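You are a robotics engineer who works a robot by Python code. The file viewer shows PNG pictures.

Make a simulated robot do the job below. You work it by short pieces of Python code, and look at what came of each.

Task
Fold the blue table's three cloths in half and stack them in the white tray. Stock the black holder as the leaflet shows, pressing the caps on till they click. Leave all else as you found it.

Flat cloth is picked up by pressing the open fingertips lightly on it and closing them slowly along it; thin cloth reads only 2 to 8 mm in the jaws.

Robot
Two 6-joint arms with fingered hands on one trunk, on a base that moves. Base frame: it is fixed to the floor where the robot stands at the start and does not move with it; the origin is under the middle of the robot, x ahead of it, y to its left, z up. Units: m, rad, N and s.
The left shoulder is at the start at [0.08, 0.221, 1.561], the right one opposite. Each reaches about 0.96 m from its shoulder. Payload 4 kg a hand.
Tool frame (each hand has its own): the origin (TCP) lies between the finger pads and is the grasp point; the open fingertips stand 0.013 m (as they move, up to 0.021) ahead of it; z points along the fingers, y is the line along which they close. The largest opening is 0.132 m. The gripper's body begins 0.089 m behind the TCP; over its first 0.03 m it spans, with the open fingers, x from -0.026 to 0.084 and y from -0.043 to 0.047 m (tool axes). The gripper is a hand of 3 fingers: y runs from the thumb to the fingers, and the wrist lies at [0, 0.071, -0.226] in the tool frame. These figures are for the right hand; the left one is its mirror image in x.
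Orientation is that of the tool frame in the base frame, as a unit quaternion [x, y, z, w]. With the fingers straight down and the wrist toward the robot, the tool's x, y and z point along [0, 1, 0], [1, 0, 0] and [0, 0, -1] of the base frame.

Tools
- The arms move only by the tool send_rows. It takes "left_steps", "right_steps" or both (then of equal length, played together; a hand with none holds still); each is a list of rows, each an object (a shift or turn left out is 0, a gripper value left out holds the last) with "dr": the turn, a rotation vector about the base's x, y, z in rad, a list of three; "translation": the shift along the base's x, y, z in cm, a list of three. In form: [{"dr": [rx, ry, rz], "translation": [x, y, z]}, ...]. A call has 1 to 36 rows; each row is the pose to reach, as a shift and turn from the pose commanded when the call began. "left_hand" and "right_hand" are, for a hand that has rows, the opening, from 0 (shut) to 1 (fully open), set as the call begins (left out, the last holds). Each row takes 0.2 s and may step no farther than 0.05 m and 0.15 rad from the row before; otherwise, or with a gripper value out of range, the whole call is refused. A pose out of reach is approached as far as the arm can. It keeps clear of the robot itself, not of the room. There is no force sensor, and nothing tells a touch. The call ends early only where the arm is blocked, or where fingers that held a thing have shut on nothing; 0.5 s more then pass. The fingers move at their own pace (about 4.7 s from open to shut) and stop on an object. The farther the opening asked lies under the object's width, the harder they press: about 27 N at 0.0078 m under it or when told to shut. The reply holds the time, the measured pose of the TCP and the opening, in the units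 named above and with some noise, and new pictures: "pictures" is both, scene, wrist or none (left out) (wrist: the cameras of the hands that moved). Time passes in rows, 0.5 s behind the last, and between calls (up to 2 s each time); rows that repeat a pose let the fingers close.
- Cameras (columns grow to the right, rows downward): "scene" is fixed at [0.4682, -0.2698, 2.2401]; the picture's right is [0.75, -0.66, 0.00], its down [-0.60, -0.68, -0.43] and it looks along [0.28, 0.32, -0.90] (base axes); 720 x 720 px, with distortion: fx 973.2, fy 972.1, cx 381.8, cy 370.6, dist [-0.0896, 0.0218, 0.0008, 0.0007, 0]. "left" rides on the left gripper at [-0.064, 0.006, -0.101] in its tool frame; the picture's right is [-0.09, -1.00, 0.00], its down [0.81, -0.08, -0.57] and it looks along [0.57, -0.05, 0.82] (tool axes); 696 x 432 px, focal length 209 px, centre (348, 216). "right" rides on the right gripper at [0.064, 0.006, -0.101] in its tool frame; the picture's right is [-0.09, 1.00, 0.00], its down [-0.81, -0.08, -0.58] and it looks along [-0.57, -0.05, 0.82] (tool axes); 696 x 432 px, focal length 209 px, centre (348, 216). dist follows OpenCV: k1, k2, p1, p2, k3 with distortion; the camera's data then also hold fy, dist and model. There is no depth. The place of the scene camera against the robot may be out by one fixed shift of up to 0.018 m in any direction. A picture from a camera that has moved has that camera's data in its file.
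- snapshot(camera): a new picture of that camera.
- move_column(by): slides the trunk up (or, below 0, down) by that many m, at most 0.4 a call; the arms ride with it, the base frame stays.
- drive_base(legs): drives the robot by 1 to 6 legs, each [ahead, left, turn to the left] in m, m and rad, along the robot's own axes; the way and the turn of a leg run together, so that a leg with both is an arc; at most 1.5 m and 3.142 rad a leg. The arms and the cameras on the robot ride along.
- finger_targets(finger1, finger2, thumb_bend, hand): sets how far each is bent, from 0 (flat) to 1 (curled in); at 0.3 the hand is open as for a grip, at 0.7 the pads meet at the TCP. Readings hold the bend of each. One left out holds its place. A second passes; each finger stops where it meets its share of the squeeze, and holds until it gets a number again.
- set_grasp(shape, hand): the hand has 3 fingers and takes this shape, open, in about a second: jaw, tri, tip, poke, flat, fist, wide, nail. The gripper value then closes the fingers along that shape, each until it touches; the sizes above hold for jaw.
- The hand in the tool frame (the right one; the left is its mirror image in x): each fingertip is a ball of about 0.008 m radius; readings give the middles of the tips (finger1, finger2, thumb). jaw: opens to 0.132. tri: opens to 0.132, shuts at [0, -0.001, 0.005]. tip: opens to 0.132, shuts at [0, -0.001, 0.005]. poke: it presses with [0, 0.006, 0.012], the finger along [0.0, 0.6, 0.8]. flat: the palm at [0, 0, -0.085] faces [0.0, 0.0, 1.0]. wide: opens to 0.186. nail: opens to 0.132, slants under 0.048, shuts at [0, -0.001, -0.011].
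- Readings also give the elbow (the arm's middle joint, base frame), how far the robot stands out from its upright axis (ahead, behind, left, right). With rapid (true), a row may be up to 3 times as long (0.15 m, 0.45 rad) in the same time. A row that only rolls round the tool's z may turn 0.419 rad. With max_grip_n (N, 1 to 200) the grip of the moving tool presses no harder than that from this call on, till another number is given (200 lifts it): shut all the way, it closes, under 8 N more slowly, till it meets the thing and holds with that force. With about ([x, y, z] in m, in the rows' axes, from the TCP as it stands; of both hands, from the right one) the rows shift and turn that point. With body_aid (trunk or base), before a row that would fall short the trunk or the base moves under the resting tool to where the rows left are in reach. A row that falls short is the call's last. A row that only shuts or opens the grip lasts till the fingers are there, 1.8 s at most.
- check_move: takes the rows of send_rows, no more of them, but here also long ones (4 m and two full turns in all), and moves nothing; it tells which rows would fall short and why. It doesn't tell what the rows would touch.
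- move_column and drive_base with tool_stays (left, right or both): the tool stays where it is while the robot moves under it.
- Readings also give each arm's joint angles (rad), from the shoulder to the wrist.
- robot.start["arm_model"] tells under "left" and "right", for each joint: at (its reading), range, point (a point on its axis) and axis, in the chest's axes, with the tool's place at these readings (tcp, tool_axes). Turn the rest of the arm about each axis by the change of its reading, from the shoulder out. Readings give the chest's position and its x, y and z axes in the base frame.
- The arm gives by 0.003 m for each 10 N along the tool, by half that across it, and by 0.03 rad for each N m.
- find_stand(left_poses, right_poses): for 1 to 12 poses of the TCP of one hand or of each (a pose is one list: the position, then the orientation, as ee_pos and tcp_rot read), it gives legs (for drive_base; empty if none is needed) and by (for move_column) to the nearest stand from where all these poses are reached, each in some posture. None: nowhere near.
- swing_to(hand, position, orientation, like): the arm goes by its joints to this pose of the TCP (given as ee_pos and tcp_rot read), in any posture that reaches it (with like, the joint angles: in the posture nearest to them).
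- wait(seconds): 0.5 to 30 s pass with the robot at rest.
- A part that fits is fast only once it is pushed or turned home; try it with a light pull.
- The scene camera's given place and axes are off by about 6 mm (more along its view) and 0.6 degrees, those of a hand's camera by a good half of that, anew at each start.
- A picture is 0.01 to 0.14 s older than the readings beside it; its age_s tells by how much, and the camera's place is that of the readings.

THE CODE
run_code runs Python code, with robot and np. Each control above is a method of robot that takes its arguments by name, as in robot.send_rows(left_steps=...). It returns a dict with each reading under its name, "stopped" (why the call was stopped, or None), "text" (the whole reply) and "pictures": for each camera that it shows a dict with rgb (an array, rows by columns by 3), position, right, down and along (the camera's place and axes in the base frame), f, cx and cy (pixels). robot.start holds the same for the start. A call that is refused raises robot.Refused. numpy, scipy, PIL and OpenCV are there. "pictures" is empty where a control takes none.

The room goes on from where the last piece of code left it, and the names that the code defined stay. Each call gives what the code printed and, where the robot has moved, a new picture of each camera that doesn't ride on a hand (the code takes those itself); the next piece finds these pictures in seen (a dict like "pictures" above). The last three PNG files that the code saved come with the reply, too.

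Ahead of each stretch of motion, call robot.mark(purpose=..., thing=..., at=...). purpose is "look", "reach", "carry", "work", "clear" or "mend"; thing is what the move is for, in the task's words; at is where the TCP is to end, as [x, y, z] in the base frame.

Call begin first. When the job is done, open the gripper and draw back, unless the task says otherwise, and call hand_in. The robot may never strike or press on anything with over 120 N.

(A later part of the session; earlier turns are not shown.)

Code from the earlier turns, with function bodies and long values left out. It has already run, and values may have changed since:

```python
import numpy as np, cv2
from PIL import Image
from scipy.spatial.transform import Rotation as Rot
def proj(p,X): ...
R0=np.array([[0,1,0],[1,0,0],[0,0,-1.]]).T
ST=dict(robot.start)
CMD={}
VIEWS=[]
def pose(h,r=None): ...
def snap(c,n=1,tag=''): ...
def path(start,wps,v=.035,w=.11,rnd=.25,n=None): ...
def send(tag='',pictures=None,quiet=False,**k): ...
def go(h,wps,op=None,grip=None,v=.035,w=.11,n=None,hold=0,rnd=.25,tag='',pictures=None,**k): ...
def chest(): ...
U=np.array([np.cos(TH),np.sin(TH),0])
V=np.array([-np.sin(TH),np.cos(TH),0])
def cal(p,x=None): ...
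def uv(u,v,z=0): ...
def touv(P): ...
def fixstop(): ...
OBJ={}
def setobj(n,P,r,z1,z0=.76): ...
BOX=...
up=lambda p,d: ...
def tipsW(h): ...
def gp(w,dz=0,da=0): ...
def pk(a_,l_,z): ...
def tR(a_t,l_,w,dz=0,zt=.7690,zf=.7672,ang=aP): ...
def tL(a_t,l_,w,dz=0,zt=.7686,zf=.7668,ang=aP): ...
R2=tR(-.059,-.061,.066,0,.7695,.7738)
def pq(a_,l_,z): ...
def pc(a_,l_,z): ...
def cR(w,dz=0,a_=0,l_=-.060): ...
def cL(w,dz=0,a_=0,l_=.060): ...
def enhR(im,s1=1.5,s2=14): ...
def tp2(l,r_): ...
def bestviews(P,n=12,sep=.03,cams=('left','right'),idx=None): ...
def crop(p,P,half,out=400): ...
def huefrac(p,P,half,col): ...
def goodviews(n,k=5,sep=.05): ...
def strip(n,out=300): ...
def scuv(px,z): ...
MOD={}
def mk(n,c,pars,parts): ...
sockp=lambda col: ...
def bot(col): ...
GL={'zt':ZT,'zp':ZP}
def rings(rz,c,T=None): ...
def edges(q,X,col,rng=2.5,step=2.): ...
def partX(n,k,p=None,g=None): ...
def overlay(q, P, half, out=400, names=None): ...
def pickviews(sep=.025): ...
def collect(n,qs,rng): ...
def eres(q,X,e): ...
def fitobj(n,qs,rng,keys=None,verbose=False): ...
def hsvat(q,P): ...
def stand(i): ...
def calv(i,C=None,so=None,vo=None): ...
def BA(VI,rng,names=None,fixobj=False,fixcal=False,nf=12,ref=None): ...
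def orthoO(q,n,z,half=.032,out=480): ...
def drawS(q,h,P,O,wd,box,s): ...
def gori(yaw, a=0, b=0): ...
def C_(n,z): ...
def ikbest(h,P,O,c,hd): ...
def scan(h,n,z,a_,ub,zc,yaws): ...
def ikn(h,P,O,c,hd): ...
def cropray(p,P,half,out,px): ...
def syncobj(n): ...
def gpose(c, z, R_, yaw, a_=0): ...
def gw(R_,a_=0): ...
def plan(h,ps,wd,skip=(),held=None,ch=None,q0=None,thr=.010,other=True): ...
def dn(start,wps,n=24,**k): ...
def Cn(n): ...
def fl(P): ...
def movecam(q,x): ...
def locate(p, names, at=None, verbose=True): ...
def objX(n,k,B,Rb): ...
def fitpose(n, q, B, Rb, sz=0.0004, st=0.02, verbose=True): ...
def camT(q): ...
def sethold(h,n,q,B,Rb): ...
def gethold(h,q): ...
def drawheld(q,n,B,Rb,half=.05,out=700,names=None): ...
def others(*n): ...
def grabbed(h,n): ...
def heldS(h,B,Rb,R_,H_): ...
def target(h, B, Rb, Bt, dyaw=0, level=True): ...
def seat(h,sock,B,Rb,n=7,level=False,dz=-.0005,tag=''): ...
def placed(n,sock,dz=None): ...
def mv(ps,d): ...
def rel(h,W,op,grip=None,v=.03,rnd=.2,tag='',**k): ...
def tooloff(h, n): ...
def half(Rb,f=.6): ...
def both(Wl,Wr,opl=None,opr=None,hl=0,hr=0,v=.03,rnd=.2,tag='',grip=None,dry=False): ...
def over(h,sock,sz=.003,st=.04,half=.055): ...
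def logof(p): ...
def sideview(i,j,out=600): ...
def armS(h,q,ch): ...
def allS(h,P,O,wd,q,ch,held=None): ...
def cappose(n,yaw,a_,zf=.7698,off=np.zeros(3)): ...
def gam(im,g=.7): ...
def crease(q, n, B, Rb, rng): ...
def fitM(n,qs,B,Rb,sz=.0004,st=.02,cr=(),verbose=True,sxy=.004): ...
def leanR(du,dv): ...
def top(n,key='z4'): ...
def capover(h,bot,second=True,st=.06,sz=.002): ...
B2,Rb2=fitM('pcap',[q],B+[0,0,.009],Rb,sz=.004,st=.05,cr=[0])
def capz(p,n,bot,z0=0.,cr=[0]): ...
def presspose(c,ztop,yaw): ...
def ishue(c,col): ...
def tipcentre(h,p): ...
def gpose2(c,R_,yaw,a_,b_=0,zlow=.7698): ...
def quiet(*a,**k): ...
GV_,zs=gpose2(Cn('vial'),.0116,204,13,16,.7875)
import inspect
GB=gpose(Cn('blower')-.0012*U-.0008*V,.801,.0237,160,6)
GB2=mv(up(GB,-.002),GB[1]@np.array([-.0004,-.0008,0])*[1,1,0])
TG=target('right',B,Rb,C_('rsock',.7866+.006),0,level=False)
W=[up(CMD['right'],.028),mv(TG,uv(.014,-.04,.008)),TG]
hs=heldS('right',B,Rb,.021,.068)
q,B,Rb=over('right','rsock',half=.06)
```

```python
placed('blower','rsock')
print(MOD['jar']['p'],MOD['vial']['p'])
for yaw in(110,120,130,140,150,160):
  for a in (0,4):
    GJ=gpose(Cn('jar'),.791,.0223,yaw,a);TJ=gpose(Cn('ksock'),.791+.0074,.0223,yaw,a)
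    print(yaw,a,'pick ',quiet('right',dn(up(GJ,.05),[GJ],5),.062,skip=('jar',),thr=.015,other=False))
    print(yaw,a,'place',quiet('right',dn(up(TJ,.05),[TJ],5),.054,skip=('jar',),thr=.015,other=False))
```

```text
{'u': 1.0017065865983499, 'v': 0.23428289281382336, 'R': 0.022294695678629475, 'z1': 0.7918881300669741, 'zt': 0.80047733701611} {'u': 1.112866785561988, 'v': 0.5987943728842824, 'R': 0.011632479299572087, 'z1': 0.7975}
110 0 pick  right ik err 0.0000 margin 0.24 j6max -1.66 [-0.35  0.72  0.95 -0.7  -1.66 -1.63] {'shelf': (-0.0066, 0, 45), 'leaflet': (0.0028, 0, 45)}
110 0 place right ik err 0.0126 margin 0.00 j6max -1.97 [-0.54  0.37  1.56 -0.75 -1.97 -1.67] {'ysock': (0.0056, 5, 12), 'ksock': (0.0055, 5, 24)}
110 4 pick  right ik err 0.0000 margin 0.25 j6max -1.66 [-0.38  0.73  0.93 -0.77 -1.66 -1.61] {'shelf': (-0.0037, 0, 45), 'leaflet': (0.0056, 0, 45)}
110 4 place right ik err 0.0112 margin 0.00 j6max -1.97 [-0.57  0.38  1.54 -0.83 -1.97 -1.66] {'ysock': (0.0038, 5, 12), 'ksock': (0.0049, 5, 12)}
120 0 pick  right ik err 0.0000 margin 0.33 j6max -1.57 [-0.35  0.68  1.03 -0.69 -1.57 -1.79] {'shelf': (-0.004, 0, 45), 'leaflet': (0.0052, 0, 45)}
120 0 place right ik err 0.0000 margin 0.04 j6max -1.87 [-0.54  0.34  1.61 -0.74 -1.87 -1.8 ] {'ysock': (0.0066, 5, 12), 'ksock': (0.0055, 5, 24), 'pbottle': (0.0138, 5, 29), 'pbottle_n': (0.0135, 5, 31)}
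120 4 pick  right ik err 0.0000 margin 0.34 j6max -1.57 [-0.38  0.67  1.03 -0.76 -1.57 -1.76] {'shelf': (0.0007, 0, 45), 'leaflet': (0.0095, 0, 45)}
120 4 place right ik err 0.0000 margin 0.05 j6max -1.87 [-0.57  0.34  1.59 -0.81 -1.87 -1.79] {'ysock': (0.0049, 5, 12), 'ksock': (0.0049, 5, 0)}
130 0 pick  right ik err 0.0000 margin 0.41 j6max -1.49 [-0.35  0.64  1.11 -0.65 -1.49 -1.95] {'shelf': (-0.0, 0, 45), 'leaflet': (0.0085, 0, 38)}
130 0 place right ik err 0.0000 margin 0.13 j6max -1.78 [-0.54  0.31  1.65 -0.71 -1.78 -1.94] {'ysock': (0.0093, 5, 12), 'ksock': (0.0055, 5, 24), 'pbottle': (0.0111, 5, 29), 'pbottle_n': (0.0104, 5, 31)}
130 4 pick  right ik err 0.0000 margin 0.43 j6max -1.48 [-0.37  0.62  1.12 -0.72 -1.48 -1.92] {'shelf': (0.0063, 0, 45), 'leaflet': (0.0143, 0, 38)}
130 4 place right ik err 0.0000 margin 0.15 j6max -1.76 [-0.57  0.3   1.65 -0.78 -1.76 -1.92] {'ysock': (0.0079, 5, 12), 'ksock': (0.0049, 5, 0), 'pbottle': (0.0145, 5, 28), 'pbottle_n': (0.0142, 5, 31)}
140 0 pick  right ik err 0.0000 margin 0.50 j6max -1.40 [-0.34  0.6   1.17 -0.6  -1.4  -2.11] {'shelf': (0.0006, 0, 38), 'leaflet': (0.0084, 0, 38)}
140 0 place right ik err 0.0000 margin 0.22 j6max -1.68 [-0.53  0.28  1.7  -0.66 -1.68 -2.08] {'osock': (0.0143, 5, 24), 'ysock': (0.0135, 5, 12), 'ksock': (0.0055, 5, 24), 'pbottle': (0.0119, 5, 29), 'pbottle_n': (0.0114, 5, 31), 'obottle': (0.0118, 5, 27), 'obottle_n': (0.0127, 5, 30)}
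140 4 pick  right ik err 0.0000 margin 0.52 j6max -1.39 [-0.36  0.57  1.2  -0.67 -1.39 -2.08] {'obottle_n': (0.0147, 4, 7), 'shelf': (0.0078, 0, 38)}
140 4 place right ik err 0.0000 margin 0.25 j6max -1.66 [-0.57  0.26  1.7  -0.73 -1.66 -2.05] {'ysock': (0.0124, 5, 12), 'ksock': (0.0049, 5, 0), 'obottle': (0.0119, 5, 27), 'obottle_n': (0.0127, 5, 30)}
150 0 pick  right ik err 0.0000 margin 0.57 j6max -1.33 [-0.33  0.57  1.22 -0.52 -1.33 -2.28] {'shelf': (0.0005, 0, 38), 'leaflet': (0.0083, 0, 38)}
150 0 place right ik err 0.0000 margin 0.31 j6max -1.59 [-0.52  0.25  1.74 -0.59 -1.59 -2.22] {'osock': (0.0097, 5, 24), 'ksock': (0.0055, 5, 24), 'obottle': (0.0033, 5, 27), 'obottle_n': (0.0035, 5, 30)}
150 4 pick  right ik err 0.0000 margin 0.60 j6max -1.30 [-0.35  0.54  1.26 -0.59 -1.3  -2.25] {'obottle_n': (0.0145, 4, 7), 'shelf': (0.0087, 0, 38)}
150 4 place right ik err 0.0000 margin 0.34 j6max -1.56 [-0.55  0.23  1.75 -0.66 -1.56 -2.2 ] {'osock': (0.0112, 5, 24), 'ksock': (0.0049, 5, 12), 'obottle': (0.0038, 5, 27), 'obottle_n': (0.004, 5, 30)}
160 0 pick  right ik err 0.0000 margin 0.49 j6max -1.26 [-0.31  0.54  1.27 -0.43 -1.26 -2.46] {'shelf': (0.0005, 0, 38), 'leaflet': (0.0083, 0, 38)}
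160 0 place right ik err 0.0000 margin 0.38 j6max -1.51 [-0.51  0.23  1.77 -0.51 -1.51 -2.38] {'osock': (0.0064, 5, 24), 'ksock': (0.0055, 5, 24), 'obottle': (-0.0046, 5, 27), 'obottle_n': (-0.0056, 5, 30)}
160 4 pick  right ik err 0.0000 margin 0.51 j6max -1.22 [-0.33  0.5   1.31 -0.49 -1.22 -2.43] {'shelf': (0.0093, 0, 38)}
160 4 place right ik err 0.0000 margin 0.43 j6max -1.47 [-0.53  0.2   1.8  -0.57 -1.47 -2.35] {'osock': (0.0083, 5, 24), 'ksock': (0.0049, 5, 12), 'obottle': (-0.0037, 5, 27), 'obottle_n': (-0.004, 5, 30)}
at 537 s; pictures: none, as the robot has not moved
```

```python
for yaw in(135,142):
  for a in (3,6):
   for b in (-10,-5,5,10):
    GJ,tz=gpose2(Cn('jar'),.0223,yaw,a,b,.7895);TJ=mv(GJ,uv(.8524-1.0017,.2773-.2343,.0074))
    print(yaw,a,b,tz.round(4),'pick ',quiet('right',dn(up(GJ,.075),[GJ],6),.062,skip=('jar',),thr=.018,other=False)[13:])
    print('      place',quiet('right',dn(up(TJ,.05),[TJ],5),.054,skip=('jar',),thr=.012,other=False)[13:])
```

```text
135 3 -10 [0.7895 0.7937 0.7954] pick  0.0000 margin 0.49 j6max -1.36 [-0.33  0.49  1.34 -0.61 -1.36 -1.96] {'obottle': (0.0157, 6, 5), 'obottle_n': (0.0127, 6, 7), 'blower_n': (0.0147, 6, 43), 'shelf': (0.0129, 0, 37)}
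      place 0.0000 margin 0.29 j6max -1.61 [-0.54  0.19  1.81 -0.69 -1.61 -1.91] {'ksock': (0.0055, 5, 0)}
135 3 -5 [0.7895 0.7916 0.7944] pick  0.0000 margin 0.45 j6max -1.40 [-0.35  0.54  1.25 -0.65 -1.4  -1.99] {'obottle': (0.0172, 6, 5), 'obottle_n': (0.0148, 6, 7), 'shelf': (0.0056, 0, 37), 'leaflet': (0.0123, 0, 37)}
      place 0.0000 margin 0.24 j6max -1.67 [-0.55  0.24  1.75 -0.71 -1.67 -1.95] {'ysock': (0.0116, 5, 12), 'ksock': (0.0056, 5, 0)}
135 3 5 [0.7916 0.7895 0.7944] pick  0.0000 margin 0.39 j6max -1.47 [-0.37  0.66  1.05 -0.72 -1.47 -2.02] {'shelf': (-0.009, 0, 37), 'leaflet': (-0.0013, 0, 37)}
      place 0.0000 margin 0.15 j6max -1.76 [-0.57  0.33  1.61 -0.77 -1.76 -2.04] {'ysock': (0.0107, 5, 12), 'ksock': (0.0056, 5, 12)}
135 3 10 [0.7937 0.7895 0.7954] pick  0.0000 margin 0.37 j6max -1.49 [-0.39  0.73  0.93 -0.75 -1.49 -2.03] {'shelf': (-0.0158, 0, 37), 'leaflet': (-0.0082, 1, 38)}
      place 0.0000 margin 0.11 j6max -1.80 [-0.58  0.38  1.53 -0.79 -1.8  -2.08] {'ysock': (0.011, 5, 12), 'ksock': (0.0056, 5, 12), 'obottle_n': (0.009, 5, 30)}
135 6 -10 [0.7895 0.7937 0.7983] pick  0.0000 margin 0.51 j6max -1.35 [-0.35  0.48  1.35 -0.67 -1.35 -1.93] {'obottle': (0.0141, 6, 6), 'obottle_n': (0.0106, 5, 7), 'blower_n': (0.0164, 6, 43), 'shelf': (0.0172, 0, 37)}
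      place 0.0000 margin 0.30 j6max -1.60 [-0.57  0.18  1.81 -0.75 -1.6  -1.88] {'ksock': (0.0051, 5, 0)}
135 6 -5 [0.7895 0.7916 0.7973] pick  0.0000 margin 0.47 j6max -1.39 [-0.37  0.53  1.27 -0.7  -1.39 -1.96] {'obottle': (0.0156, 6, 5), 'obottle_n': (0.0127, 5, 7), 'shelf': (0.0098, 0, 37), 'leaflet': (0.0161, 0, 37)}
      place 0.0000 margin 0.25 j6max -1.66 [-0.58  0.23  1.75 -0.77 -1.66 -1.93] {'ysock': (0.0113, 5, 12), 'ksock': (0.0052, 5, 0)}
135 6 5 [0.7916 0.7895 0.7973] pick  0.0000 margin 0.41 j6max -1.46 [-0.39  0.64  1.07 -0.77 -1.46 -2.01] {'shelf': (-0.005, 0, 37), 'leaflet': (0.0019, 0, 37)}
      place 0.0000 margin 0.17 j6max -1.75 [-0.59  0.32  1.61 -0.82 -1.75 -2.03] {'ysock': (0.0107, 5, 12), 'ksock': (0.0052, 5, 12)}
135 6 10 [0.7937 0.7895 0.7983] pick  0.0000 margin 0.38 j6max -1.48 [-0.4   0.71  0.95 -0.8  -1.48 -2.02] {'shelf': (-0.0122, 0, 37), 'leaflet': (-0.0046, 0, 37)}
      place 0.0000 margin 0.13 j6max -1.79 [-0.6   0.37  1.53 -0.84 -1.79 -2.07] {'ysock': (0.0111, 5, 12), 'ksock': (0.0051, 5, 12), 'obottle_n': (0.0092, 5, 30)}
142 3 -10 [0.7895 0.7937 0.7954] pick  0.0000 margin 0.55 j6max -1.29 [-0.32  0.47  1.37 -0.55 -1.29 -2.08] {'obottle': (0.0156, 6, 5), 'obottle_n': (0.0131, 5, 7), 'blower_n': (0.0135, 6, 43), 'shelf': (0.0102, 0, 37), 'leaflet': (0.0168, 0, 37)}
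      place 0.0000 margin 0.36 j6max -1.54 [-0.52  0.17  1.84 -0.63 -1.54 -2.01] {'ksock': (0.0055, 5, 0)}
142 3 -5 [0.7895 0.7916 0.7944] pick  0.0000 margin 0.51 j6max -1.34 [-0.33  0.52  1.29 -0.59 -1.34 -2.1 ] {'obottle': (0.0162, 6, 5), 'obottle_n': (0.0139, 6, 7), 'shelf': (0.0038, 0, 37), 'leaflet': (0.0106, 0, 37)}
      place 0.0000 margin 0.30 j6max -1.59 [-0.54  0.21  1.78 -0.66 -1.59 -2.05] {'ksock': (0.0056, 5, 0)}
142 3 5 [0.7916 0.7895 0.7944] pick  0.0000 margin 0.45 j6max -1.41 [-0.37  0.63  1.11 -0.68 -1.41 -2.14] {'obottle_n': (0.0169, 6, 7), 'shelf': (-0.0089, 0, 37), 'leaflet': (-0.0012, 0, 37)}
      place 0.0000 margin 0.22 j6max -1.69 [-0.57  0.31  1.65 -0.74 -1.69 -2.13] {'ksock': (0.0056, 5, 12), 'obottle': (0.0084, 5, 27), 'obottle_n': (0.0068, 5, 30)}
142 3 10 [0.7937 0.7895 0.7954] pick  0.0000 margin 0.42 j6max -1.43 [-0.39  0.69  1.   -0.72 -1.43 -2.15] {'shelf': (-0.0148, 0, 37), 'leaflet': (-0.0064, 0, 37)}
      place 0.0000 margin 0.18 j6max -1.74 [-0.58  0.35  1.57 -0.77 -1.74 -2.17] {'ksock': (0.0056, 5, 12), 'obottle': (0.0066, 5, 27), 'obottle_n': (0.0028, 5, 30)}
142 6 -10 [0.7895 0.7937 0.7983] pick  0.0000 margin 0.57 j6max -1.28 [-0.33  0.46  1.38 -0.6  -1.28 -2.05] {'obottle': (0.0138, 6, 5), 'obottle_n': (0.0106, 5, 7), 'blower_n': (0.0133, 6, 43), 'shelf': (0.015, 0, 37)}
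      place 0.0000 margin 0.37 j6max -1.53 [-0.55  0.15  1.84 -0.69 -1.53 -1.98] {'ksock': (0.0051, 5, 0)}
142 6 -5 [0.7895 0.7916 0.7973] pick  0.0000 margin 0.53 j6max -1.32 [-0.35  0.5   1.31 -0.65 -1.32 -2.08] {'obottle': (0.0144, 6, 5), 'obottle_n': (0.0114, 5, 7), 'shelf': (0.0085, 0, 37), 'leaflet': (0.0149, 0, 37)}
      place 0.0000 margin 0.32 j6max -1.58 [-0.57  0.2   1.78 -0.72 -1.58 -2.03] {'ksock': (0.0052, 5, 0)}
142 6 5 [0.7916 0.7895 0.7973] pick  0.0000 margin 0.47 j6max -1.40 [-0.39  0.61  1.14 -0.73 -1.4  -2.12] {'obottle': (0.0166, 6, 5), 'obottle_n': (0.0145, 6, 7), 'shelf': (-0.0043, 0, 37), 'leaflet': (0.0025, 0, 37)}
      place 0.0000 margin 0.24 j6max -1.68 [-0.59  0.29  1.65 -0.79 -1.68 -2.12] {'ksock': (0.0052, 5, 12), 'obottle': (0.0091, 5, 27), 'obottle_n': (0.0076, 5, 30)}
142 6 10 [0.7937 0.7895 0.7983] pick  0.0000 margin 0.44 j6max -1.42 [-0.4   0.66  1.04 -0.77 -1.42 -2.13] {'obottle_n': (0.0166, 6, 7), 'shelf': (-0.0106, 0, 37), 'leaflet': (-0.0032, 0, 37)}
      place 0.0000 margin 0.20 j6max -1.72 [-0.6   0.34  1.58 -0.82 -1.72 -2.16] {'ksock': (0.0051, 5, 12), 'obottle': (0.0073, 5, 27), 'obottle_n': (0.0038, 5, 30)}
at 537 s; pictures: none, as the robot has not moved
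```

```python
GJ,tz=gpose2(Cn('jar')-.0012*U-.0008*V,.0223,135,3,-10,.7892)
c0=CMD['right']
Wr=[up(c0,.045),(c0[0]+uv(.004,.006,.088),c0[1]),(uv(.958,.200,.902),GJ[1]),mv(GJ,uv(-.006,-.004,.075)),up(GJ,.025)]
plan('right',dn(c0,Wr,36,rnd=.2),.058,thr=.015)
print(touv(GV_[0]),GV_[0][2],touv(CMD['left'][0]))
for dz in(.048,.056):
  Wl=[mv(GV_,uv(-.012,.002,dz)),up(GV_,.04),up(GV_,.02)]
  plan('left',dn(CMD['left'],Wl,24,rnd=.2),.038,thr=.015)
plan('left',dn(up(GV_,.02),[GV_],5),.038,thr=.015)
print(tipsW('left') if 0 else '')
print(np.array([[.012,.0275,.005],[-.012,.0275,.005],[0,-.0275,.004]])@GV_[1].T+GV_[0])
```

```text
right ik err 0.0000 margin 0.33 j6max -1.31 [-0.33  0.5   1.4  -0.6  -1.41 -2.  ] {'rsock': (0.0105, 0, 12), 'peg2': (0.0084, 0, 0), 'jar': (0.013, 36, 0), 'blower': (0.0027, 0, 12)}
[1.1129 0.6002] 0.7990608732914211 [1.0379 0.6042]
left ik err 0.0000 margin 0.26 j6max -0.79 [ 0.13  0.62  1.12 -0.09 -0.79 -2.69] {'vial': (0.0055, 20, 24)}
left ik err 0.0000 margin 0.26 j6max -0.79 [ 0.13  0.62  1.12 -0.09 -0.79 -2.69] {'vial': (0.0061, 21, 24)}
left ik err 0.0000 margin 0.31 j6max -0.73 [ 0.13  0.62  1.06 -0.1  -0.73 -2.68] {'vial': (0.0067, 5, 12)}

[[1.1578 0.4377 0.7917]
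 [1.1511 0.4598 0.7851]
 [1.2044 0.4678 0.8013]]
at 537 s; pictures: none, as the robot has not moved
```

```python
print(BOX)
for yaw in(195,204,215,225):
  for a,b in ((13,16),(8,16),(8,10),(4,16),(4,10),(10,6),(0,20)):
    G_,tz=gpose2(Cn('vial'),.0116,yaw,a,b,.7885)
    print(yaw,a,b,tz.round(4),quiet('left',dn(up(G_,.045),[G_],4),.038,skip=('vial',),thr=.02,other=False)[12:])
```

```text
{'shelf': ((1.035, 1.18), (0.05, 0.55), (0.992, 1.012)), 'leaflet': ((1.04, 1.18), (0.085, 0.515), (1.0, 1.31)), 'wall': ((1.175, 1.4), (-1, 2), (0, 2)), 'holder': ((0.82, 0.946), (0.11, 0.37), (0.76, 0.7682)), 'tray': ((0.808, 1.034), (0.492, 0.628), (0.76, 0.795)), 'brL': ((1.1, 1.18), (0.493, 0.507), (0.93, 0.995)), 'brR': ((1.1, 1.18), (0.096, 0.11), (0.93, 0.995))}
195 13 16 [0.7951 0.7885 0.7999] 0.0000 margin 0.03 j6max -0.72 [ 0.16  0.64  1.03  0.14 -0.72 -2.97] {'wall': (0.0168, 4, 31), 'table': (0.0174, 4, 12)}
195 8 16 [0.7951 0.7885 0.7971] 0.0000 margin 0.00 j6max -0.78 [ 0.17  0.71  0.93  0.17 -0.78 -3.  ] {'wall': (0.0115, 4, 31), 'table': (0.0183, 4, 12)}
195 8 10 [0.7927 0.7885 0.796 ] 0.0000 margin 0.05 j6max -0.79 [ 0.13  0.72  0.93  0.04 -0.79 -2.96] {'shelf': (0.0045, 4, 48), 'wall': (0.0099, 0, 31), 'table': (0.0182, 4, 12)}
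195 4 16 [0.7951 0.7885 0.7949] 0.0025 margin 0.00 j6max -0.82 [ 0.17  0.77  0.84  0.18 -0.82 -3.  ] {'wall': (0.0074, 0, 31), 'table': (0.019, 4, 12)}
195 4 10 [0.7927 0.7885 0.7938] 0.0000 margin 0.02 j6max -0.83 [ 0.14  0.78  0.83  0.06 -0.83 -2.98] {'shelf': (0.0032, 4, 48), 'wall': (0.006, 4, 31), 'table': (0.019, 4, 12)}
195 10 6 [0.791  0.7885 0.7964] 0.0000 margin 0.07 j6max -0.78 [ 0.11  0.7   0.96 -0.07 -0.78 -2.92] {'shelf': (-0.0049, 3, 48), 'wall': (0.0109, 0, 31), 'table': (0.0179, 4, 12)}
195 0 20 [0.7967 0.7885 0.7935] 0.0099 margin 0.00 j6max -0.84 [ 0.19  0.82  0.75  0.24 -0.84 -3.  ] {'wall': (0.0045, 4, 31), 'table': (0.0197, 4, 12)}
204 13 16 [0.7951 0.7885 0.7999] 0.0000 margin 0.31 j6max -0.73 [ 0.13  0.62  1.06 -0.09 -0.73 -2.68] {'shelf': (0.0189, 3, 48), 'table': (0.0174, 4, 12)}
204 8 16 [0.7951 0.7885 0.7971] 0.0000 margin 0.26 j6max -0.79 [ 0.14  0.68  0.98 -0.03 -0.79 -2.74] {'shelf': (0.013, 4, 48), 'wall': (0.0161, 0, 31), 'table': (0.0183, 4, 12)}
204 8 10 [0.7927 0.7885 0.796 ] 0.0000 margin 0.28 j6max -0.81 [ 0.11  0.71  0.95 -0.16 -0.81 -2.7 ] {'shelf': (-0.007, 3, 48), 'wall': (0.0137, 0, 31), 'table': (0.0182, 4, 12)}
204 4 16 [0.7951 0.7885 0.7949] 0.0000 margin 0.23 j6max -0.82 [ 0.15  0.74  0.89  0.02 -0.82 -2.77] {'shelf': (0.0125, 4, 48), 'wall': (0.0122, 4, 31), 'table': (0.019, 4, 12)}
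204 4 10 [0.7927 0.7885 0.7938] 0.0000 margin 0.25 j6max -0.84 [ 0.12  0.77  0.85 -0.11 -0.84 -2.73] {'shelf': (-0.01, 4, 48), 'wall': (0.0099, 0, 31), 'table': (0.019, 4, 12)}
204 10 6 [0.791  0.7885 0.7964] 0.0000 margin 0.30 j6max -0.81 [ 0.08  0.7   0.96 -0.26 -0.81 -2.66] {'shelf': (-0.0126, 3, 48), 'leaflet': (0.0098, 0, 48), 'wall': (0.014, 0, 31), 'table': (0.0179, 4, 12)}
204 0 20 [0.7967 0.7885 0.7935] 0.0000 margin 0.16 j6max -0.83 [ 0.18  0.79  0.8   0.15 -0.83 -2.84] {'wall': (0.0098, 4, 31), 'table': (0.0197, 4, 12)}
215 13 16 [0.7951 0.7885 0.7999] 0.0000 margin 0.59 j6max -0.79 [ 0.09  0.62  1.07 -0.36 -0.79 -2.35] {'shelf': (0.0096, 2, 48), 'table': (0.0174, 4, 12)}
215 8 16 [0.7951 0.7885 0.7971] 0.0000 margin 0.54 j6max -0.83 [ 0.1   0.67  1.   -0.26 -0.83 -2.43] {'shelf': (0.0003, 3, 48), 'table': (0.0183, 4, 12)}
215 8 10 [0.7927 0.7885 0.796 ] 0.0000 margin 0.54 j6max -0.87 [ 0.07  0.71  0.94 -0.37 -0.87 -2.41] {'shelf': (-0.0164, 3, 48), 'leaflet': (0.0056, 0, 48), 'wall': (0.0196, 4, 31), 'table': (0.0182, 4, 12)}
215 4 16 [0.7951 0.7885 0.7949] 0.0000 margin 0.49 j6max -0.86 [ 0.12  0.72  0.93 -0.2  -0.86 -2.48] {'shelf': (-0.0027, 3, 48), 'wall': (0.0193, 4, 31), 'table': (0.019, 4, 12)}
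215 4 10 [0.7927 0.7885 0.7938] 0.0000 margin 0.50 j6max -0.89 [ 0.09  0.76  0.86 -0.31 -0.89 -2.45] {'shelf': (-0.0243, 3, 48), 'leaflet': (0.008, 0, 48), 'wall': (0.0161, 4, 31), 'table': (0.019, 4, 12)}
215 10 6 [0.791  0.7885 0.7964] 0.0000 margin 0.56 j6max -0.87 [ 0.05  0.72  0.92 -0.47 -0.87 -2.37] {'shelf': (-0.0186, 4, 42), 'leaflet': (-0.0075, 0, 48), 'wall': (0.0191, 4, 31), 'table': (0.0179, 4, 12)}
215 0 20 [0.7967 0.7885 0.7935] 0.0000 margin 0.45 j6max -0.86 [ 0.15  0.75  0.88 -0.06 -0.86 -2.55] {'shelf': (0.0147, 3, 48), 'wall': (0.0176, 0, 31), 'table': (0.0197, 4, 12)}
225 13 16 [0.7951 0.7885 0.7999] 0.0000 margin 0.83 j6max -0.87 [ 0.05  0.63  1.05 -0.56 -0.87 -2.09] {'shelf': (-0.0035, 2, 41), 'leaflet': (0.013, 0, 48), 'table': (0.0174, 4, 12)}
225 8 16 [0.7951 0.7885 0.7971] 0.0000 margin 0.77 j6max -0.90 [ 0.07  0.67  0.99 -0.45 -0.9  -2.17] {'shelf': (-0.0071, 2, 48), 'leaflet': (0.011, 0, 48), 'table': (0.0183, 4, 12)}
225 8 10 [0.7927 0.7885 0.796 ] 0.0000 margin 0.76 j6max -0.94 [ 0.04  0.73  0.9  -0.53 -0.94 -2.17] {'shelf': (-0.0217, 3, 48), 'leaflet': (-0.0101, 0, 48), 'table': (0.0182, 4, 12)}
225 4 16 [0.7951 0.7885 0.7949] 0.0000 margin 0.72 j6max -0.92 [ 0.09  0.72  0.93 -0.37 -0.92 -2.23] {'shelf': (-0.014, 3, 48), 'leaflet': (0.0139, 0, 48), 'table': (0.019, 4, 12)}
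225 4 10 [0.7927 0.7885 0.7938] 0.0000 margin 0.72 j6max -0.95 [ 0.06  0.78  0.83 -0.46 -0.95 -2.21] {'shelf': (-0.0321, 3, 48), 'leaflet': (-0.007, 0, 48), 'table': (0.019, 4, 12)}
225 10 6 [0.791  0.7885 0.7964] 0.0000 margin 0.78 j6max -0.96 [ 0.02  0.75  0.85 -0.63 -0.96 -2.14] {'shelf': (-0.0346, 3, 42), 'leaflet': (-0.0222, 0, 48), 'table': (0.0179, 4, 12)}
225 0 20 [0.7967 0.7885 0.7935] 0.0000 margin 0.68 j6max -0.91 [ 0.13  0.72  0.92 -0.23 -0.91 -2.29] {'shelf': (0.0008, 3, 48), 'table': (0.0197, 4, 12)}
at 537 s; pictures: none, as the robot has not moved
```

```python
GV_,tz=gpose2(Cn('vial')+.0003*U,.0116,204,9,16,.7885);print(tz)
OB0=dict(OBJ);setobj('jar2',Cn('ksock'),.0223,.808)
for yaw in(190,204,215,225):
    T_,_=gpose2(Cn('ysock'),.0116,yaw,9,16,.7885+.0074)
    print(yaw,quiet('left',dn(up(T_,.045),[T_],4),.030,skip=('vial',),thr=.02,other=False)[12:])
OBJ.pop('jar2')
Wl=[mv(GV_,uv(-.012,.002,.056)),up(GV_,.04),up(GV_,.018)]
plan('left',dn(CMD['left'],Wl,24,rnd=.2),.038,thr=.015)
both(Wl,Wr,hl=6,hr=2,dry=True)
```

```text
[0.7951 0.7885 0.7976]
190 0.0000 margin 0.51 j6max -1.15 [-0.4   0.03  1.97 -0.28 -1.15 -2.44] {'gsock': (0.0151, 4, 24), 'ysock': (0.003, 4, 12), 'ksock': (0.0176, 4, 0), 'gbottle': (0.0021, 4, 27), 'gbottle_n': (0.0068, 1, 27), 'jar2': (0.0173, 4, 0), 'holder': (0.0187, 4, 12)}
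204 0.0000 margin 0.53 j6max -1.26 [-0.48  0.04  1.95 -0.52 -1.26 -2.15] {'gsock': (0.0177, 4, 24), 'ysock': (0.003, 4, 12), 'ksock': (0.0135, 4, 0), 'gbottle': (0.0107, 4, 27), 'gbottle_n': (0.0154, 1, 27), 'jar2': (0.012, 4, 0), 'holder': (0.0187, 4, 12)}
215 0.0000 margin 0.52 j6max -1.38 [-0.53  0.07  1.92 -0.67 -1.38 -1.96] {'ysock': (0.003, 4, 12), 'ksock': (0.0112, 4, 0), 'gbottle': (0.0176, 4, 26), 'jar2': (0.0078, 4, 1), 'holder': (0.0187, 4, 12)}
225 0.0000 margin 0.41 j6max -1.50 [-0.57  0.1   1.87 -0.77 -1.5  -1.81] {'ysock': (0.003, 4, 12), 'ksock': (0.01, 4, 0), 'jar2': (0.0031, 4, 2), 'holder': (0.0187, 4, 12)}
left ik err 0.0000 margin 0.26 j6max -0.83 [ 0.14  0.67  1.05 -0.04 -0.83 -2.73] {'vial': (0.0061, 20, 24), 'shelf': (0.014, 24, 48)}
rows 15 gap between arms (np.float64(0.23), 14)
at 537 s; pictures: none, as the robot has not moved
```

```python
robot.mark(purpose='reach',thing='jar (right hand) and vial (left hand)',at=[float(x) for x in GJ[0]])
both(Wl,Wr,opl=.038/.132,opr=.060/.132,hl=6,hr=2,v=.024,grip=200);fixstop()
xr,qr,Br=tooloff('right','jar');xl,ql,Bl=tooloff('left','vial')
Image.fromarray(np.hstack([gam(drawheld(qr,'jar',Br,np.eye(3),.06,750),.8),gam(drawheld(ql,'vial',Bl,np.eye(3),.06,750),.8)])).save('g.png')
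Image.fromarray(np.hstack([gam(qr['rgb'],.8),gam(ql['rgb'],.8)])).save('h.png')
```

```text
rows 17 gap between arms (np.float64(0.23), 16)
left t=542.4 P [1.1786 0.4598 0.8163] err mm [-0.1  0.6 -0.7] rot [-0.002 -0.002  0.004] w 0.038 q [ 0.14  0.65  1.09 -0.04 -0.84 -2.73] stop None
right t=542.4 P [1.0212 0.1088 0.8206] err mm [-0.1  0.8 -2. ] rot [ 0.001 -0.     0.001] w 0.0596 q [-0.34  0.48  1.42 -0.6  -1.42 -2.  ] stop None
cam corr at tcp (u,v,z) mm [ 0.69  0.08 -0.17] rot mrad [-0.8  0.1 -1.2] n 38 med 0.15
jar base [1.0015 0.2343] 0.7608 shift mm [-0.17 -0.01 -0.01] lean (u,v) deg [-0. -0.] n 55 med 0.14
axis in tool mm [-0.3  0.4  4.5]
cam corr at tcp (u,v,z) mm [-0.31 -0.13  0.32] rot mrad [ 1.  -2.1  0.2] n 158 med 0.22
vial base [1.1119 0.5983] 0.7609 shift mm [-0.93 -0.46  0.1 ] lean (u,v) deg [-0. -0.] n 51 med 0.63
axis in tool mm [0.5 2.7 4.5]
at 542 s; pictures: scene, g.png, h.png
```

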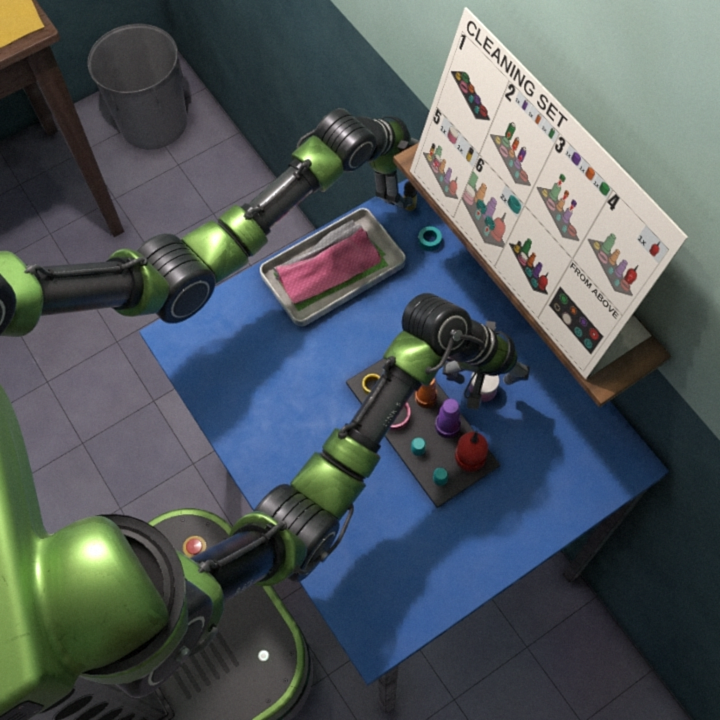

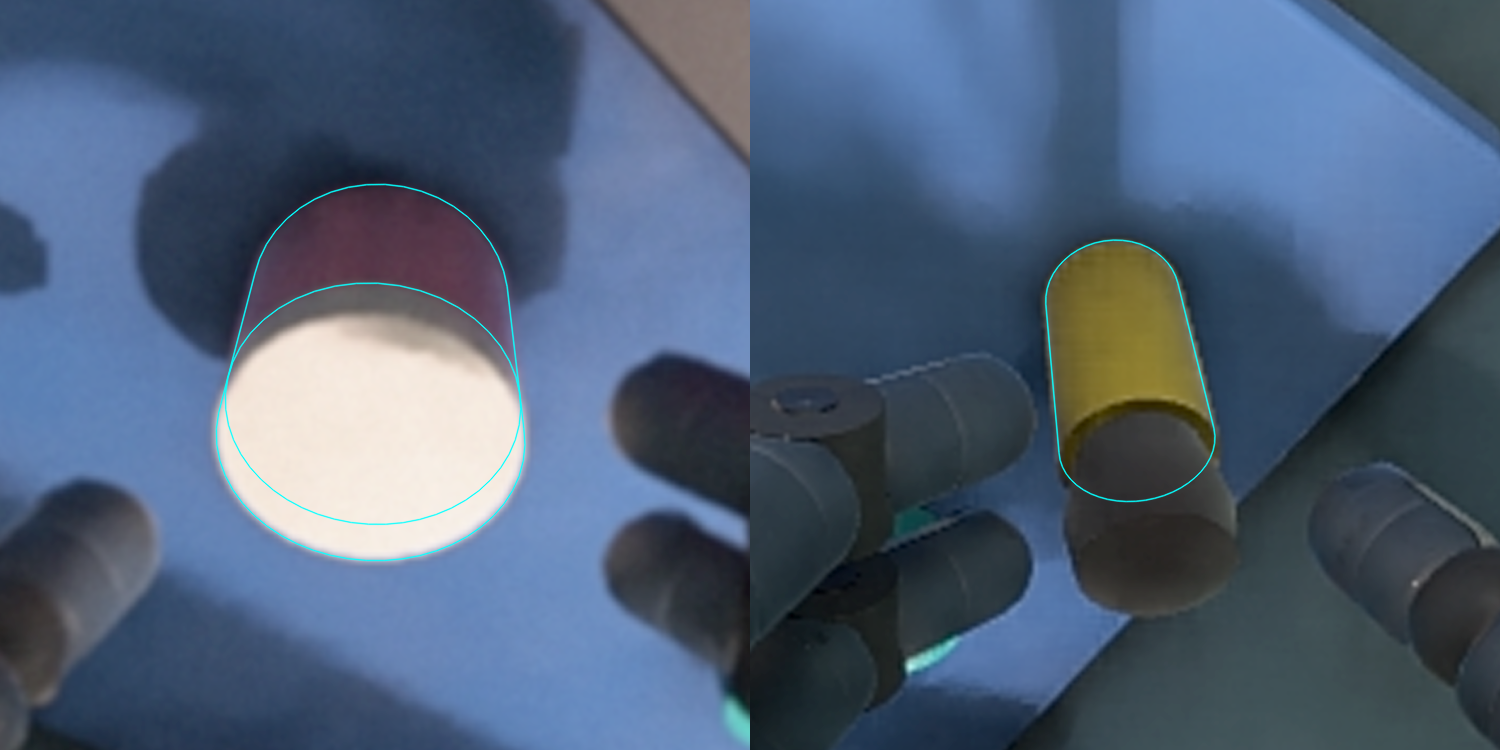

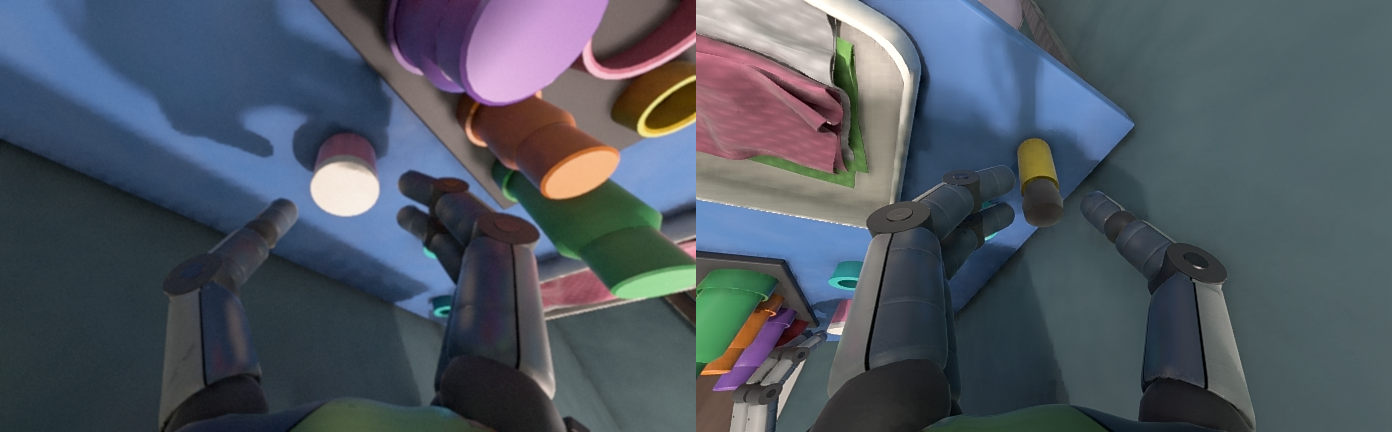

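```python
P,O=GJ
print('cam now',touv(qr['position']),qr['position'][2])
for c in([.084,-.02,-.089],[.084,.03,-.089],[.064,.006,-.101],[.045,.0,-.089]):
    X=P+O@np.array(c);print(c,touv(X).round(4),X[2].round(4))
print('purple cap top',top('pbottle','z2')[2]+MOD['pcap']['p']['zt']-GL['zt'],MOD['pcap']['p'],'orange',top('obottle','z2')[2]+MOD['ocap']['p']['zt']-GL['zt'],MOD['ocap']['p'],'green',top('gbottle','z2')[2]+MOD['gcap']['p']['zt']-GL['zt'])
S=allS('right',P,O,.06,np.array(ST['right_joint angles']),chest())
for k in range(36,len(S)): print(k,(O.T@(S[k,:3]-P)).round(3),S[k,3])
plan('right',dn(CMD['right'],[GJ],5),.06,thr=.03)
```

```text
cam now [0.9315 0.1839] 0.9074273269443308
[0.084, -0.02, -0.089] [0.9417 0.1521] 0.8716
[0.084, 0.03, -0.089] [0.9067 0.1878] 0.869
[0.064, 0.006, -0.101] [0.9355 0.1836] 0.8855
[0.045, 0.0, -0.089] [0.9548 0.1935] 0.8773
purple cap top 0.8526382582334284 {'u': 1.1076886248952729, 'v': 0.3302086767447175, 'R': 0.012202101718718793, 'zt': 0.7807799568648147} orange 0.8425916115238352 {'u': 1.0904658745894271, 'v': 0.07504630758746744, 'R': 0.010336441867423043, 'zt': 0.7806782331800917} green 0.8623056598333874
36 [-0.     0.018 -0.115] 0.028
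37 [-0.    -0.016 -0.115] 0.028
38 [ 0.     0.    -0.135] 0.034
39 [ 0.     0.008 -0.15 ] 0.031
40 [ 0.     0.025 -0.172] 0.032
41 [-0.    0.04 -0.19] 0.034
42 [ 0.     0.055 -0.208] 0.035
43 [ 0.066  0.006 -0.106] 0.02
44 [ 0.045  0.006 -0.125] 0.018
45 [-0.035  0.01  -0.14 ] 0.014
46 [-0.009  0.089 -0.238] 0.041
47 [-0.001  0.073 -0.251] 0.041
48 [ 0.007  0.057 -0.264] 0.041
49 [ 0.044  0.094 -0.249] 0.043
50 [ 0.08   0.111 -0.247] 0.043
51 [ 0.117  0.127 -0.245] 0.043
52 [ 0.153  0.144 -0.244] 0.043
53 [ 0.189  0.161 -0.242] 0.043
54 [ 0.225  0.178 -0.24 ] 0.043
55 [ 0.262  0.195 -0.238] 0.043
56 [ 0.298  0.212 -0.237] 0.043
right ik err 0.0000 margin 0.59 j6max -1.36 [-0.33  0.48  1.35 -0.61 -1.36 -1.96] {'osock': (0.0236, 5, 3), 'jar': (0.0073, 5, 24), 'pbottle_n': (0.0232, 5, 43), 'obottle': (0.0155, 5, 5), 'obottle_n': (0.0124, 4, 7), 'blower_n': (0.0134, 5, 43), 'holder': (0.0208, 5, 0), 'table': (0.0199, 5, 0)}
at 542 s; pictures: none, as the robot has not moved
```

```python
GJ2=mv(up(GJ,.0005),GJ[1]@np.array([-.0003,-.0018,0])*[1,1,0])
GV2=mv(GV_,GV_[1]@np.array([.0005,.0003,0])*[1,1,0])
send(left=path(CMD['left'],[GV2],n=5),right=path(CMD['right'],[GJ2],n=5))
send(left=[CMD['left']],right=[CMD['right']],left_hand=0,right_hand=0,max_grip_n=16)
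print(ST['left_width'],ST['right_width'])
qr,Br,Rr,sh=grabbed('right','jar');ir=drawheld(qr,'jar',Br,Rr)
ql,Bl,Rl,sh=grabbed('left','vial');il=drawheld(ql,'vial',Bl,Rl)
Image.fromarray(np.hstack([gam(ir,.8),gam(il,.8)])).save('g.png')
```

```text
left t=544.0 P [1.1786 0.4588 0.7985] err mm [ 0.   0.2 -0.5] rot [-0.002 -0.002  0.004] w 0.038 q [ 0.14  0.65  1.04 -0.04 -0.79 -2.72] stop None
right t=544.0 P [1.0223 0.1072 0.7975] err mm [-0.4  0.4 -0.6] rot [ 0.001 -0.     0.001] w 0.0596 q [-0.33  0.48  1.37 -0.61 -1.37 -1.97] stop None
left t=545.8 P [1.1784 0.4591 0.7984] err mm [-0.2  0.5 -0.6] rot [-0.002 -0.002  0.004] w 0.0176 q [ 0.14  0.65  1.04 -0.04 -0.79 -2.72] stop None
right t=545.8 P [1.0222 0.1073 0.7973] err mm [-0.5  0.5 -0.8] rot [ 0.001 -0.     0.001] w 0.0392 q [-0.33  0.48  1.37 -0.61 -1.37 -1.97] stop None
0.0176 0.0392
Traceback (most recent call last):
  File "code313", line 6, in <module>
    qr,Br,Rr,sh=grabbed('right','jar');ir=drawheld(qr,'jar',Br,Rr)
                ~~~~~~~^^^^^^^^^^^^^^^
  File "code230", line 28, in grabbed
    p=snap(h,4);q,sh=locate(p,others(n));B,Rb=fitpose(n,q,C_(n,GL['zt']),np.eye(3),sz=.0002,st=.012);sethold(h,n,q,B,Rb);MOD[n]['gone']=True
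                     ~~~~~~^^^^^^^^^^^^^
  File "code229", line 14, in locate
    s_=least_squares(f,x,x_scale=.001);x=s_.x
  File "code229", line 12, in f
    q=movecam(q0,x);r=np.concatenate([eres(q,X,e) for X,e in ob]);r=np.sign(r)*.5*np.sqrt(np.log1p((r/.5)**2))/.9
                      ~~~~~~~~~~~~~~^^^^^^^^^^^^^^^^^^^^^^^^^^^^^
ValueError: need at least one array to concatenate
at 546 s; pictures: scene
```

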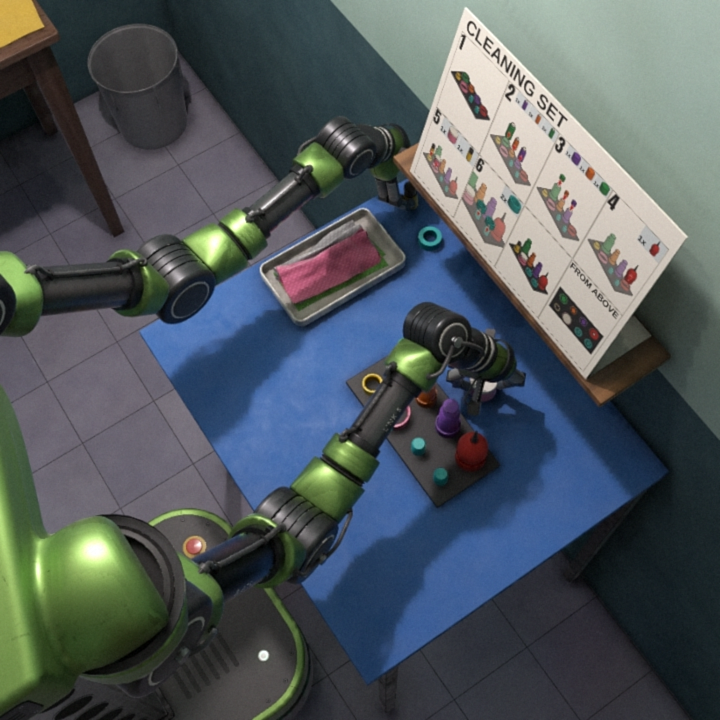

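```python
p=snap('right',4);Image.fromarray(gam(p['rgb'],.8)).save('h.png')
```

```text
at 546 s; pictures: h.png
```

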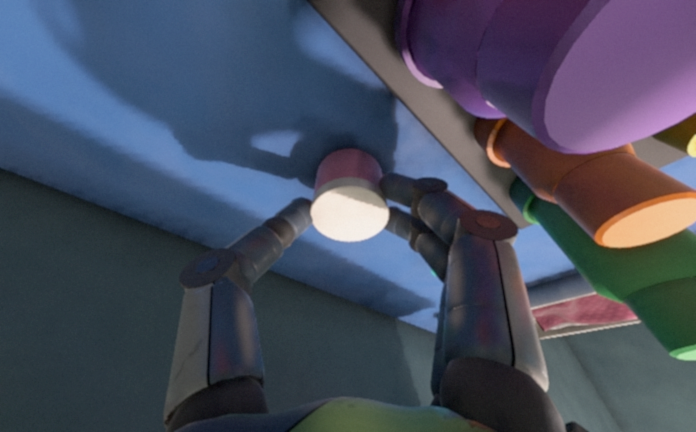

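```python
qr=movecam(cal(p),np.r_[uv(.0007,.0001,-.0002),0,0,0])
Br,Rr=fitpose('jar',qr,C_('jar',GL['zt']),np.eye(3),sz=.0002,st=.012);sethold('right','jar',qr,Br,Rr);MOD['jar']['gone']=True;OBJ.pop('jar',None)
ir=drawheld(qr,'jar',Br,Rr)
ql,Bl,Rl,sh=grabbed('left','vial');il=drawheld(ql,'vial',Bl,Rl)
Image.fromarray(np.hstack([gam(ir,.8),gam(il,.8)])).save('g.png')
TG=target('right',Br,Rr,C_('ksock',.7866+.006)-uv(0,.0006,0),0,level=False)
c0=CMD['right'];hs=heldS('right',Br,Rr,.0223,.04)
Wr=[up(c0,.045),mv(c0,uv(-.012,.008,.085)),(uv(.945,.256,.905),c0[1]),(uv(.885,.272,.905),c0[1]),mv(TG,uv(-.002,0,.055)),TG]
plan('right',dn(c0,Wr,36,rnd=.2),.04,held=hs,thr=.02,other=False)
```

```text
jar base [1.0006 0.2352] 0.7609 shift mm [-1.15  0.96  0.05] lean (u,v) deg [-0.5  0.8] n 50 med 0.27
cam corr at tcp (u,v,z) mm [ 0.01 -0.63  0.46] rot mrad [ 1.1 -2.7 -1.9] n 110 med 0.18
vial base [1.116  0.5973] 0.7609 shift mm [ 3.17 -1.45  0.02] lean (u,v) deg [-1.2 -1. ] n 37 med 0.51
right ik err 0.0000 margin 0.24 j6max -1.36 [-0.53  0.2   1.86 -0.69 -1.66 -1.95] {'ksock': (-0.0043, 36, 46), 'pbottle_n': (0.0179, 36, 29), 'obottle_n': (0.0111, 23, 46), 'blower_n': (0.0136, 0, 43), 'holder': (0.0141, 36, 46), 'table': (-0.0102, 0, 46)}
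at 546 s; pictures: g.png
```

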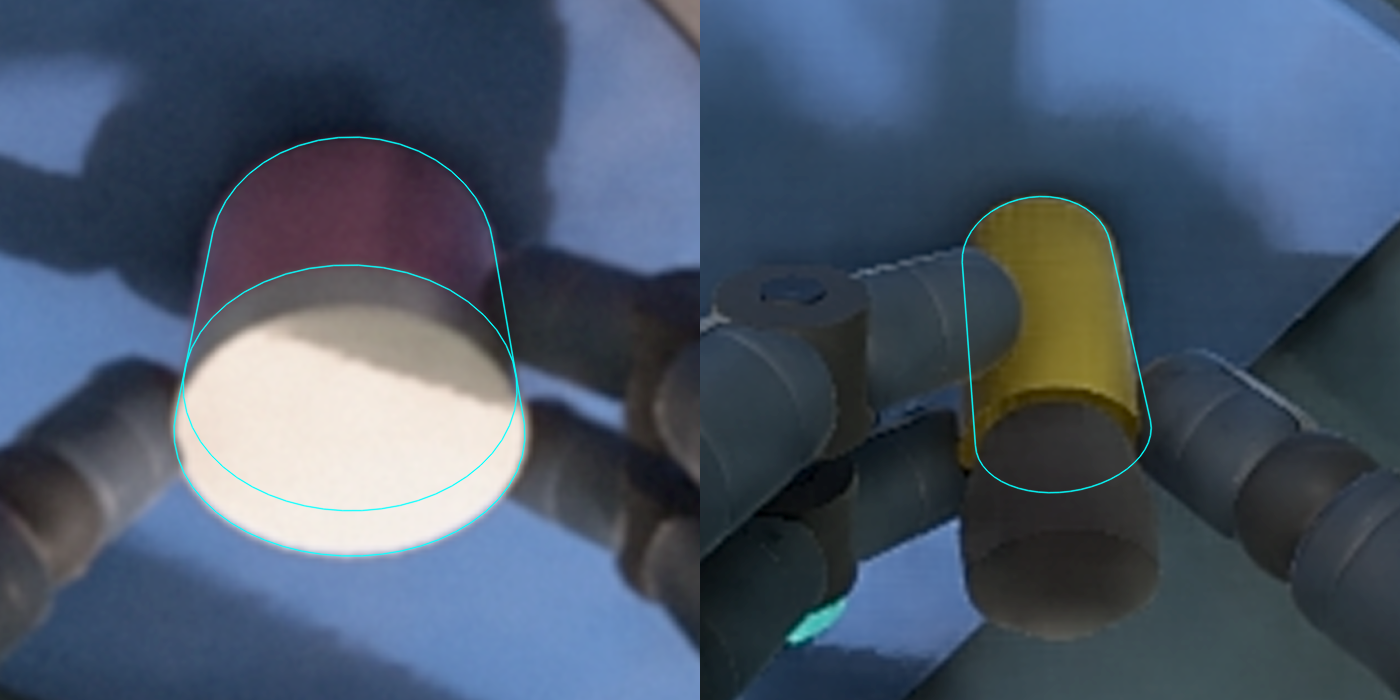

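```python
print(MOD['vial'])
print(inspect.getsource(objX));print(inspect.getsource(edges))
R0=Rot.from_rotvec(np.cross([0,0,1.],uv(-.07,-.03,0))).as_matrix()
B2,R2=fitpose('vial',ql,Bl,R0,sz=.0004,st=.06)
Image.fromarray(gam(drawheld(ql,'vial',B2,R2,.04,900),.6)).save('g.png')
```

```text
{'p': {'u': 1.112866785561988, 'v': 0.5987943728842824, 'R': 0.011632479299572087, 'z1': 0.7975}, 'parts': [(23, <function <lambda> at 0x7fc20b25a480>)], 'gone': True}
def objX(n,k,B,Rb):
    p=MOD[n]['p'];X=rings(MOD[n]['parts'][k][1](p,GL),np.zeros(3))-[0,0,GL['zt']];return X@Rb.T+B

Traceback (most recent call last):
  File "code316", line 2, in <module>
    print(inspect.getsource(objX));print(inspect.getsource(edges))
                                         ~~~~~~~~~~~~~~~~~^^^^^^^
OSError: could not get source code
at 546 s; pictures: none, as the robot has not moved
```

```python
R0=Rot.from_rotvec(np.cross([0,0,1.],uv(-.07,-.03,0))).as_matrix()
B2,R2=fitpose('vial',ql,Bl,R0,sz=.0004,st=.06)
Image.fromarray(gam(drawheld(ql,'vial',B2,R2,.04,900),.6)).save('g.png')
print(MOD['vial']['parts'][0][1](MOD['vial']['p'],GL))
```

```text
vial base [1.1168 0.5975] 0.761 shift mm [0.79 0.15 0.12] lean (u,v) deg [-5.6 -0.5] n 39 med 0.34
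[(0.011632479299572087, 0.7608464188531541), (0.011632479299572087, 0.7975)]
at 546 s; pictures: g.png
```

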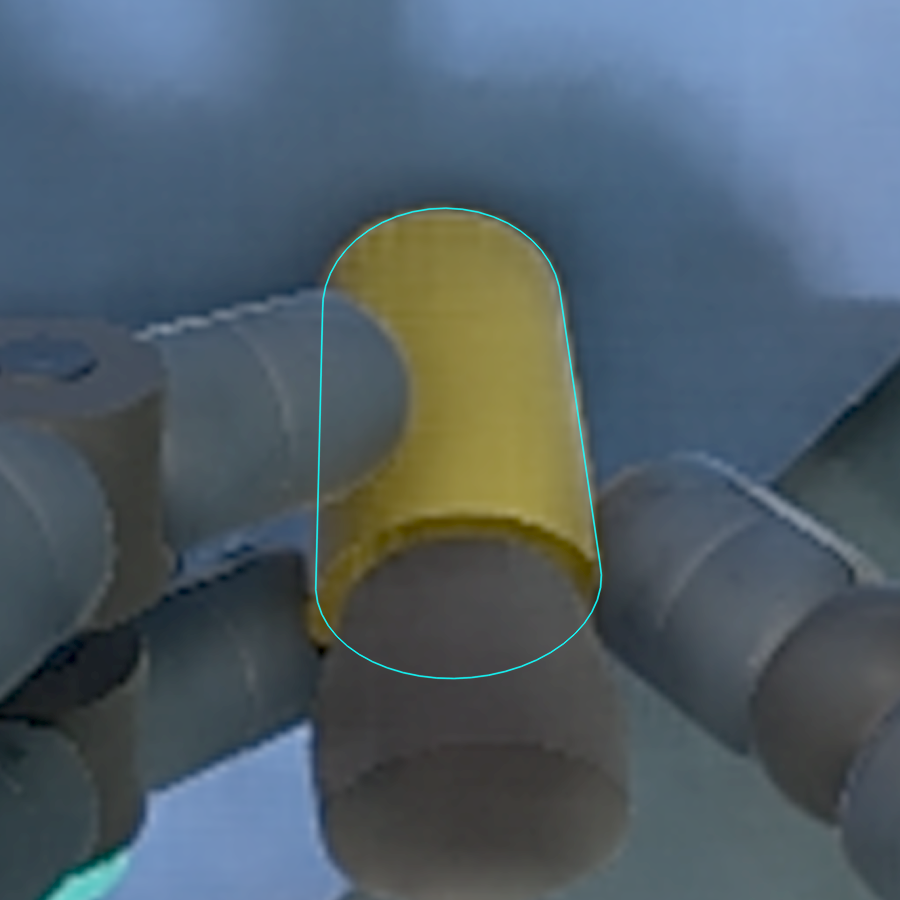

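```python
lv=[v for v in VIEWS if v['cam']=='left'];print([(len(lv)),lv[-2]['tool'][0],lv[-1]['tool'][0]])
qh,_=locate(lv[-2],others('vial'))
def circ(B,Rb,h,R_): t=np.linspace(0,2*np.pi,60);return B+np.stack([R_*np.cos(t),R_*np.sin(t),h+0*t],1)@Rb.T
def drawv(q,B,Rb,cs,half=.045,out=800,g=.6):
    P=B+Rb[:,2]*.035;im=gam(overlay(q,P,half,out,['ysock']),g);w=proj(q,P)[0];sc_=out/(2*q['f']*half/((P-q['position'])@q['along']))
    for h,R_ in cs:
        z=(proj(q,circ(B,Rb,h,R_))-w)*sc_+out/2;cv2.polylines(im,[(z*16).astype(np.int32)],True,(0,255,255),1,cv2.LINE_AA,4)
    return im
VC=[(0,.0118),(.0392,.0118),(.0652,.0098)]
Image.fromarray(np.hstack([drawv(qh,uv(1.1119,.5983,.7608),np.eye(3),VC),drawv(ql,B2,R2,VC)])).save('g.png')
```

```text
[190, array([1.1786, 0.4598, 0.8163]), array([1.1784, 0.4591, 0.7984])]
cam corr at tcp (u,v,z) mm [-0.33 -0.43  0.25] rot mrad [ 0.9 -2.2 -0.2] n 120 med 0.21
at 546 s; pictures: g.png
```

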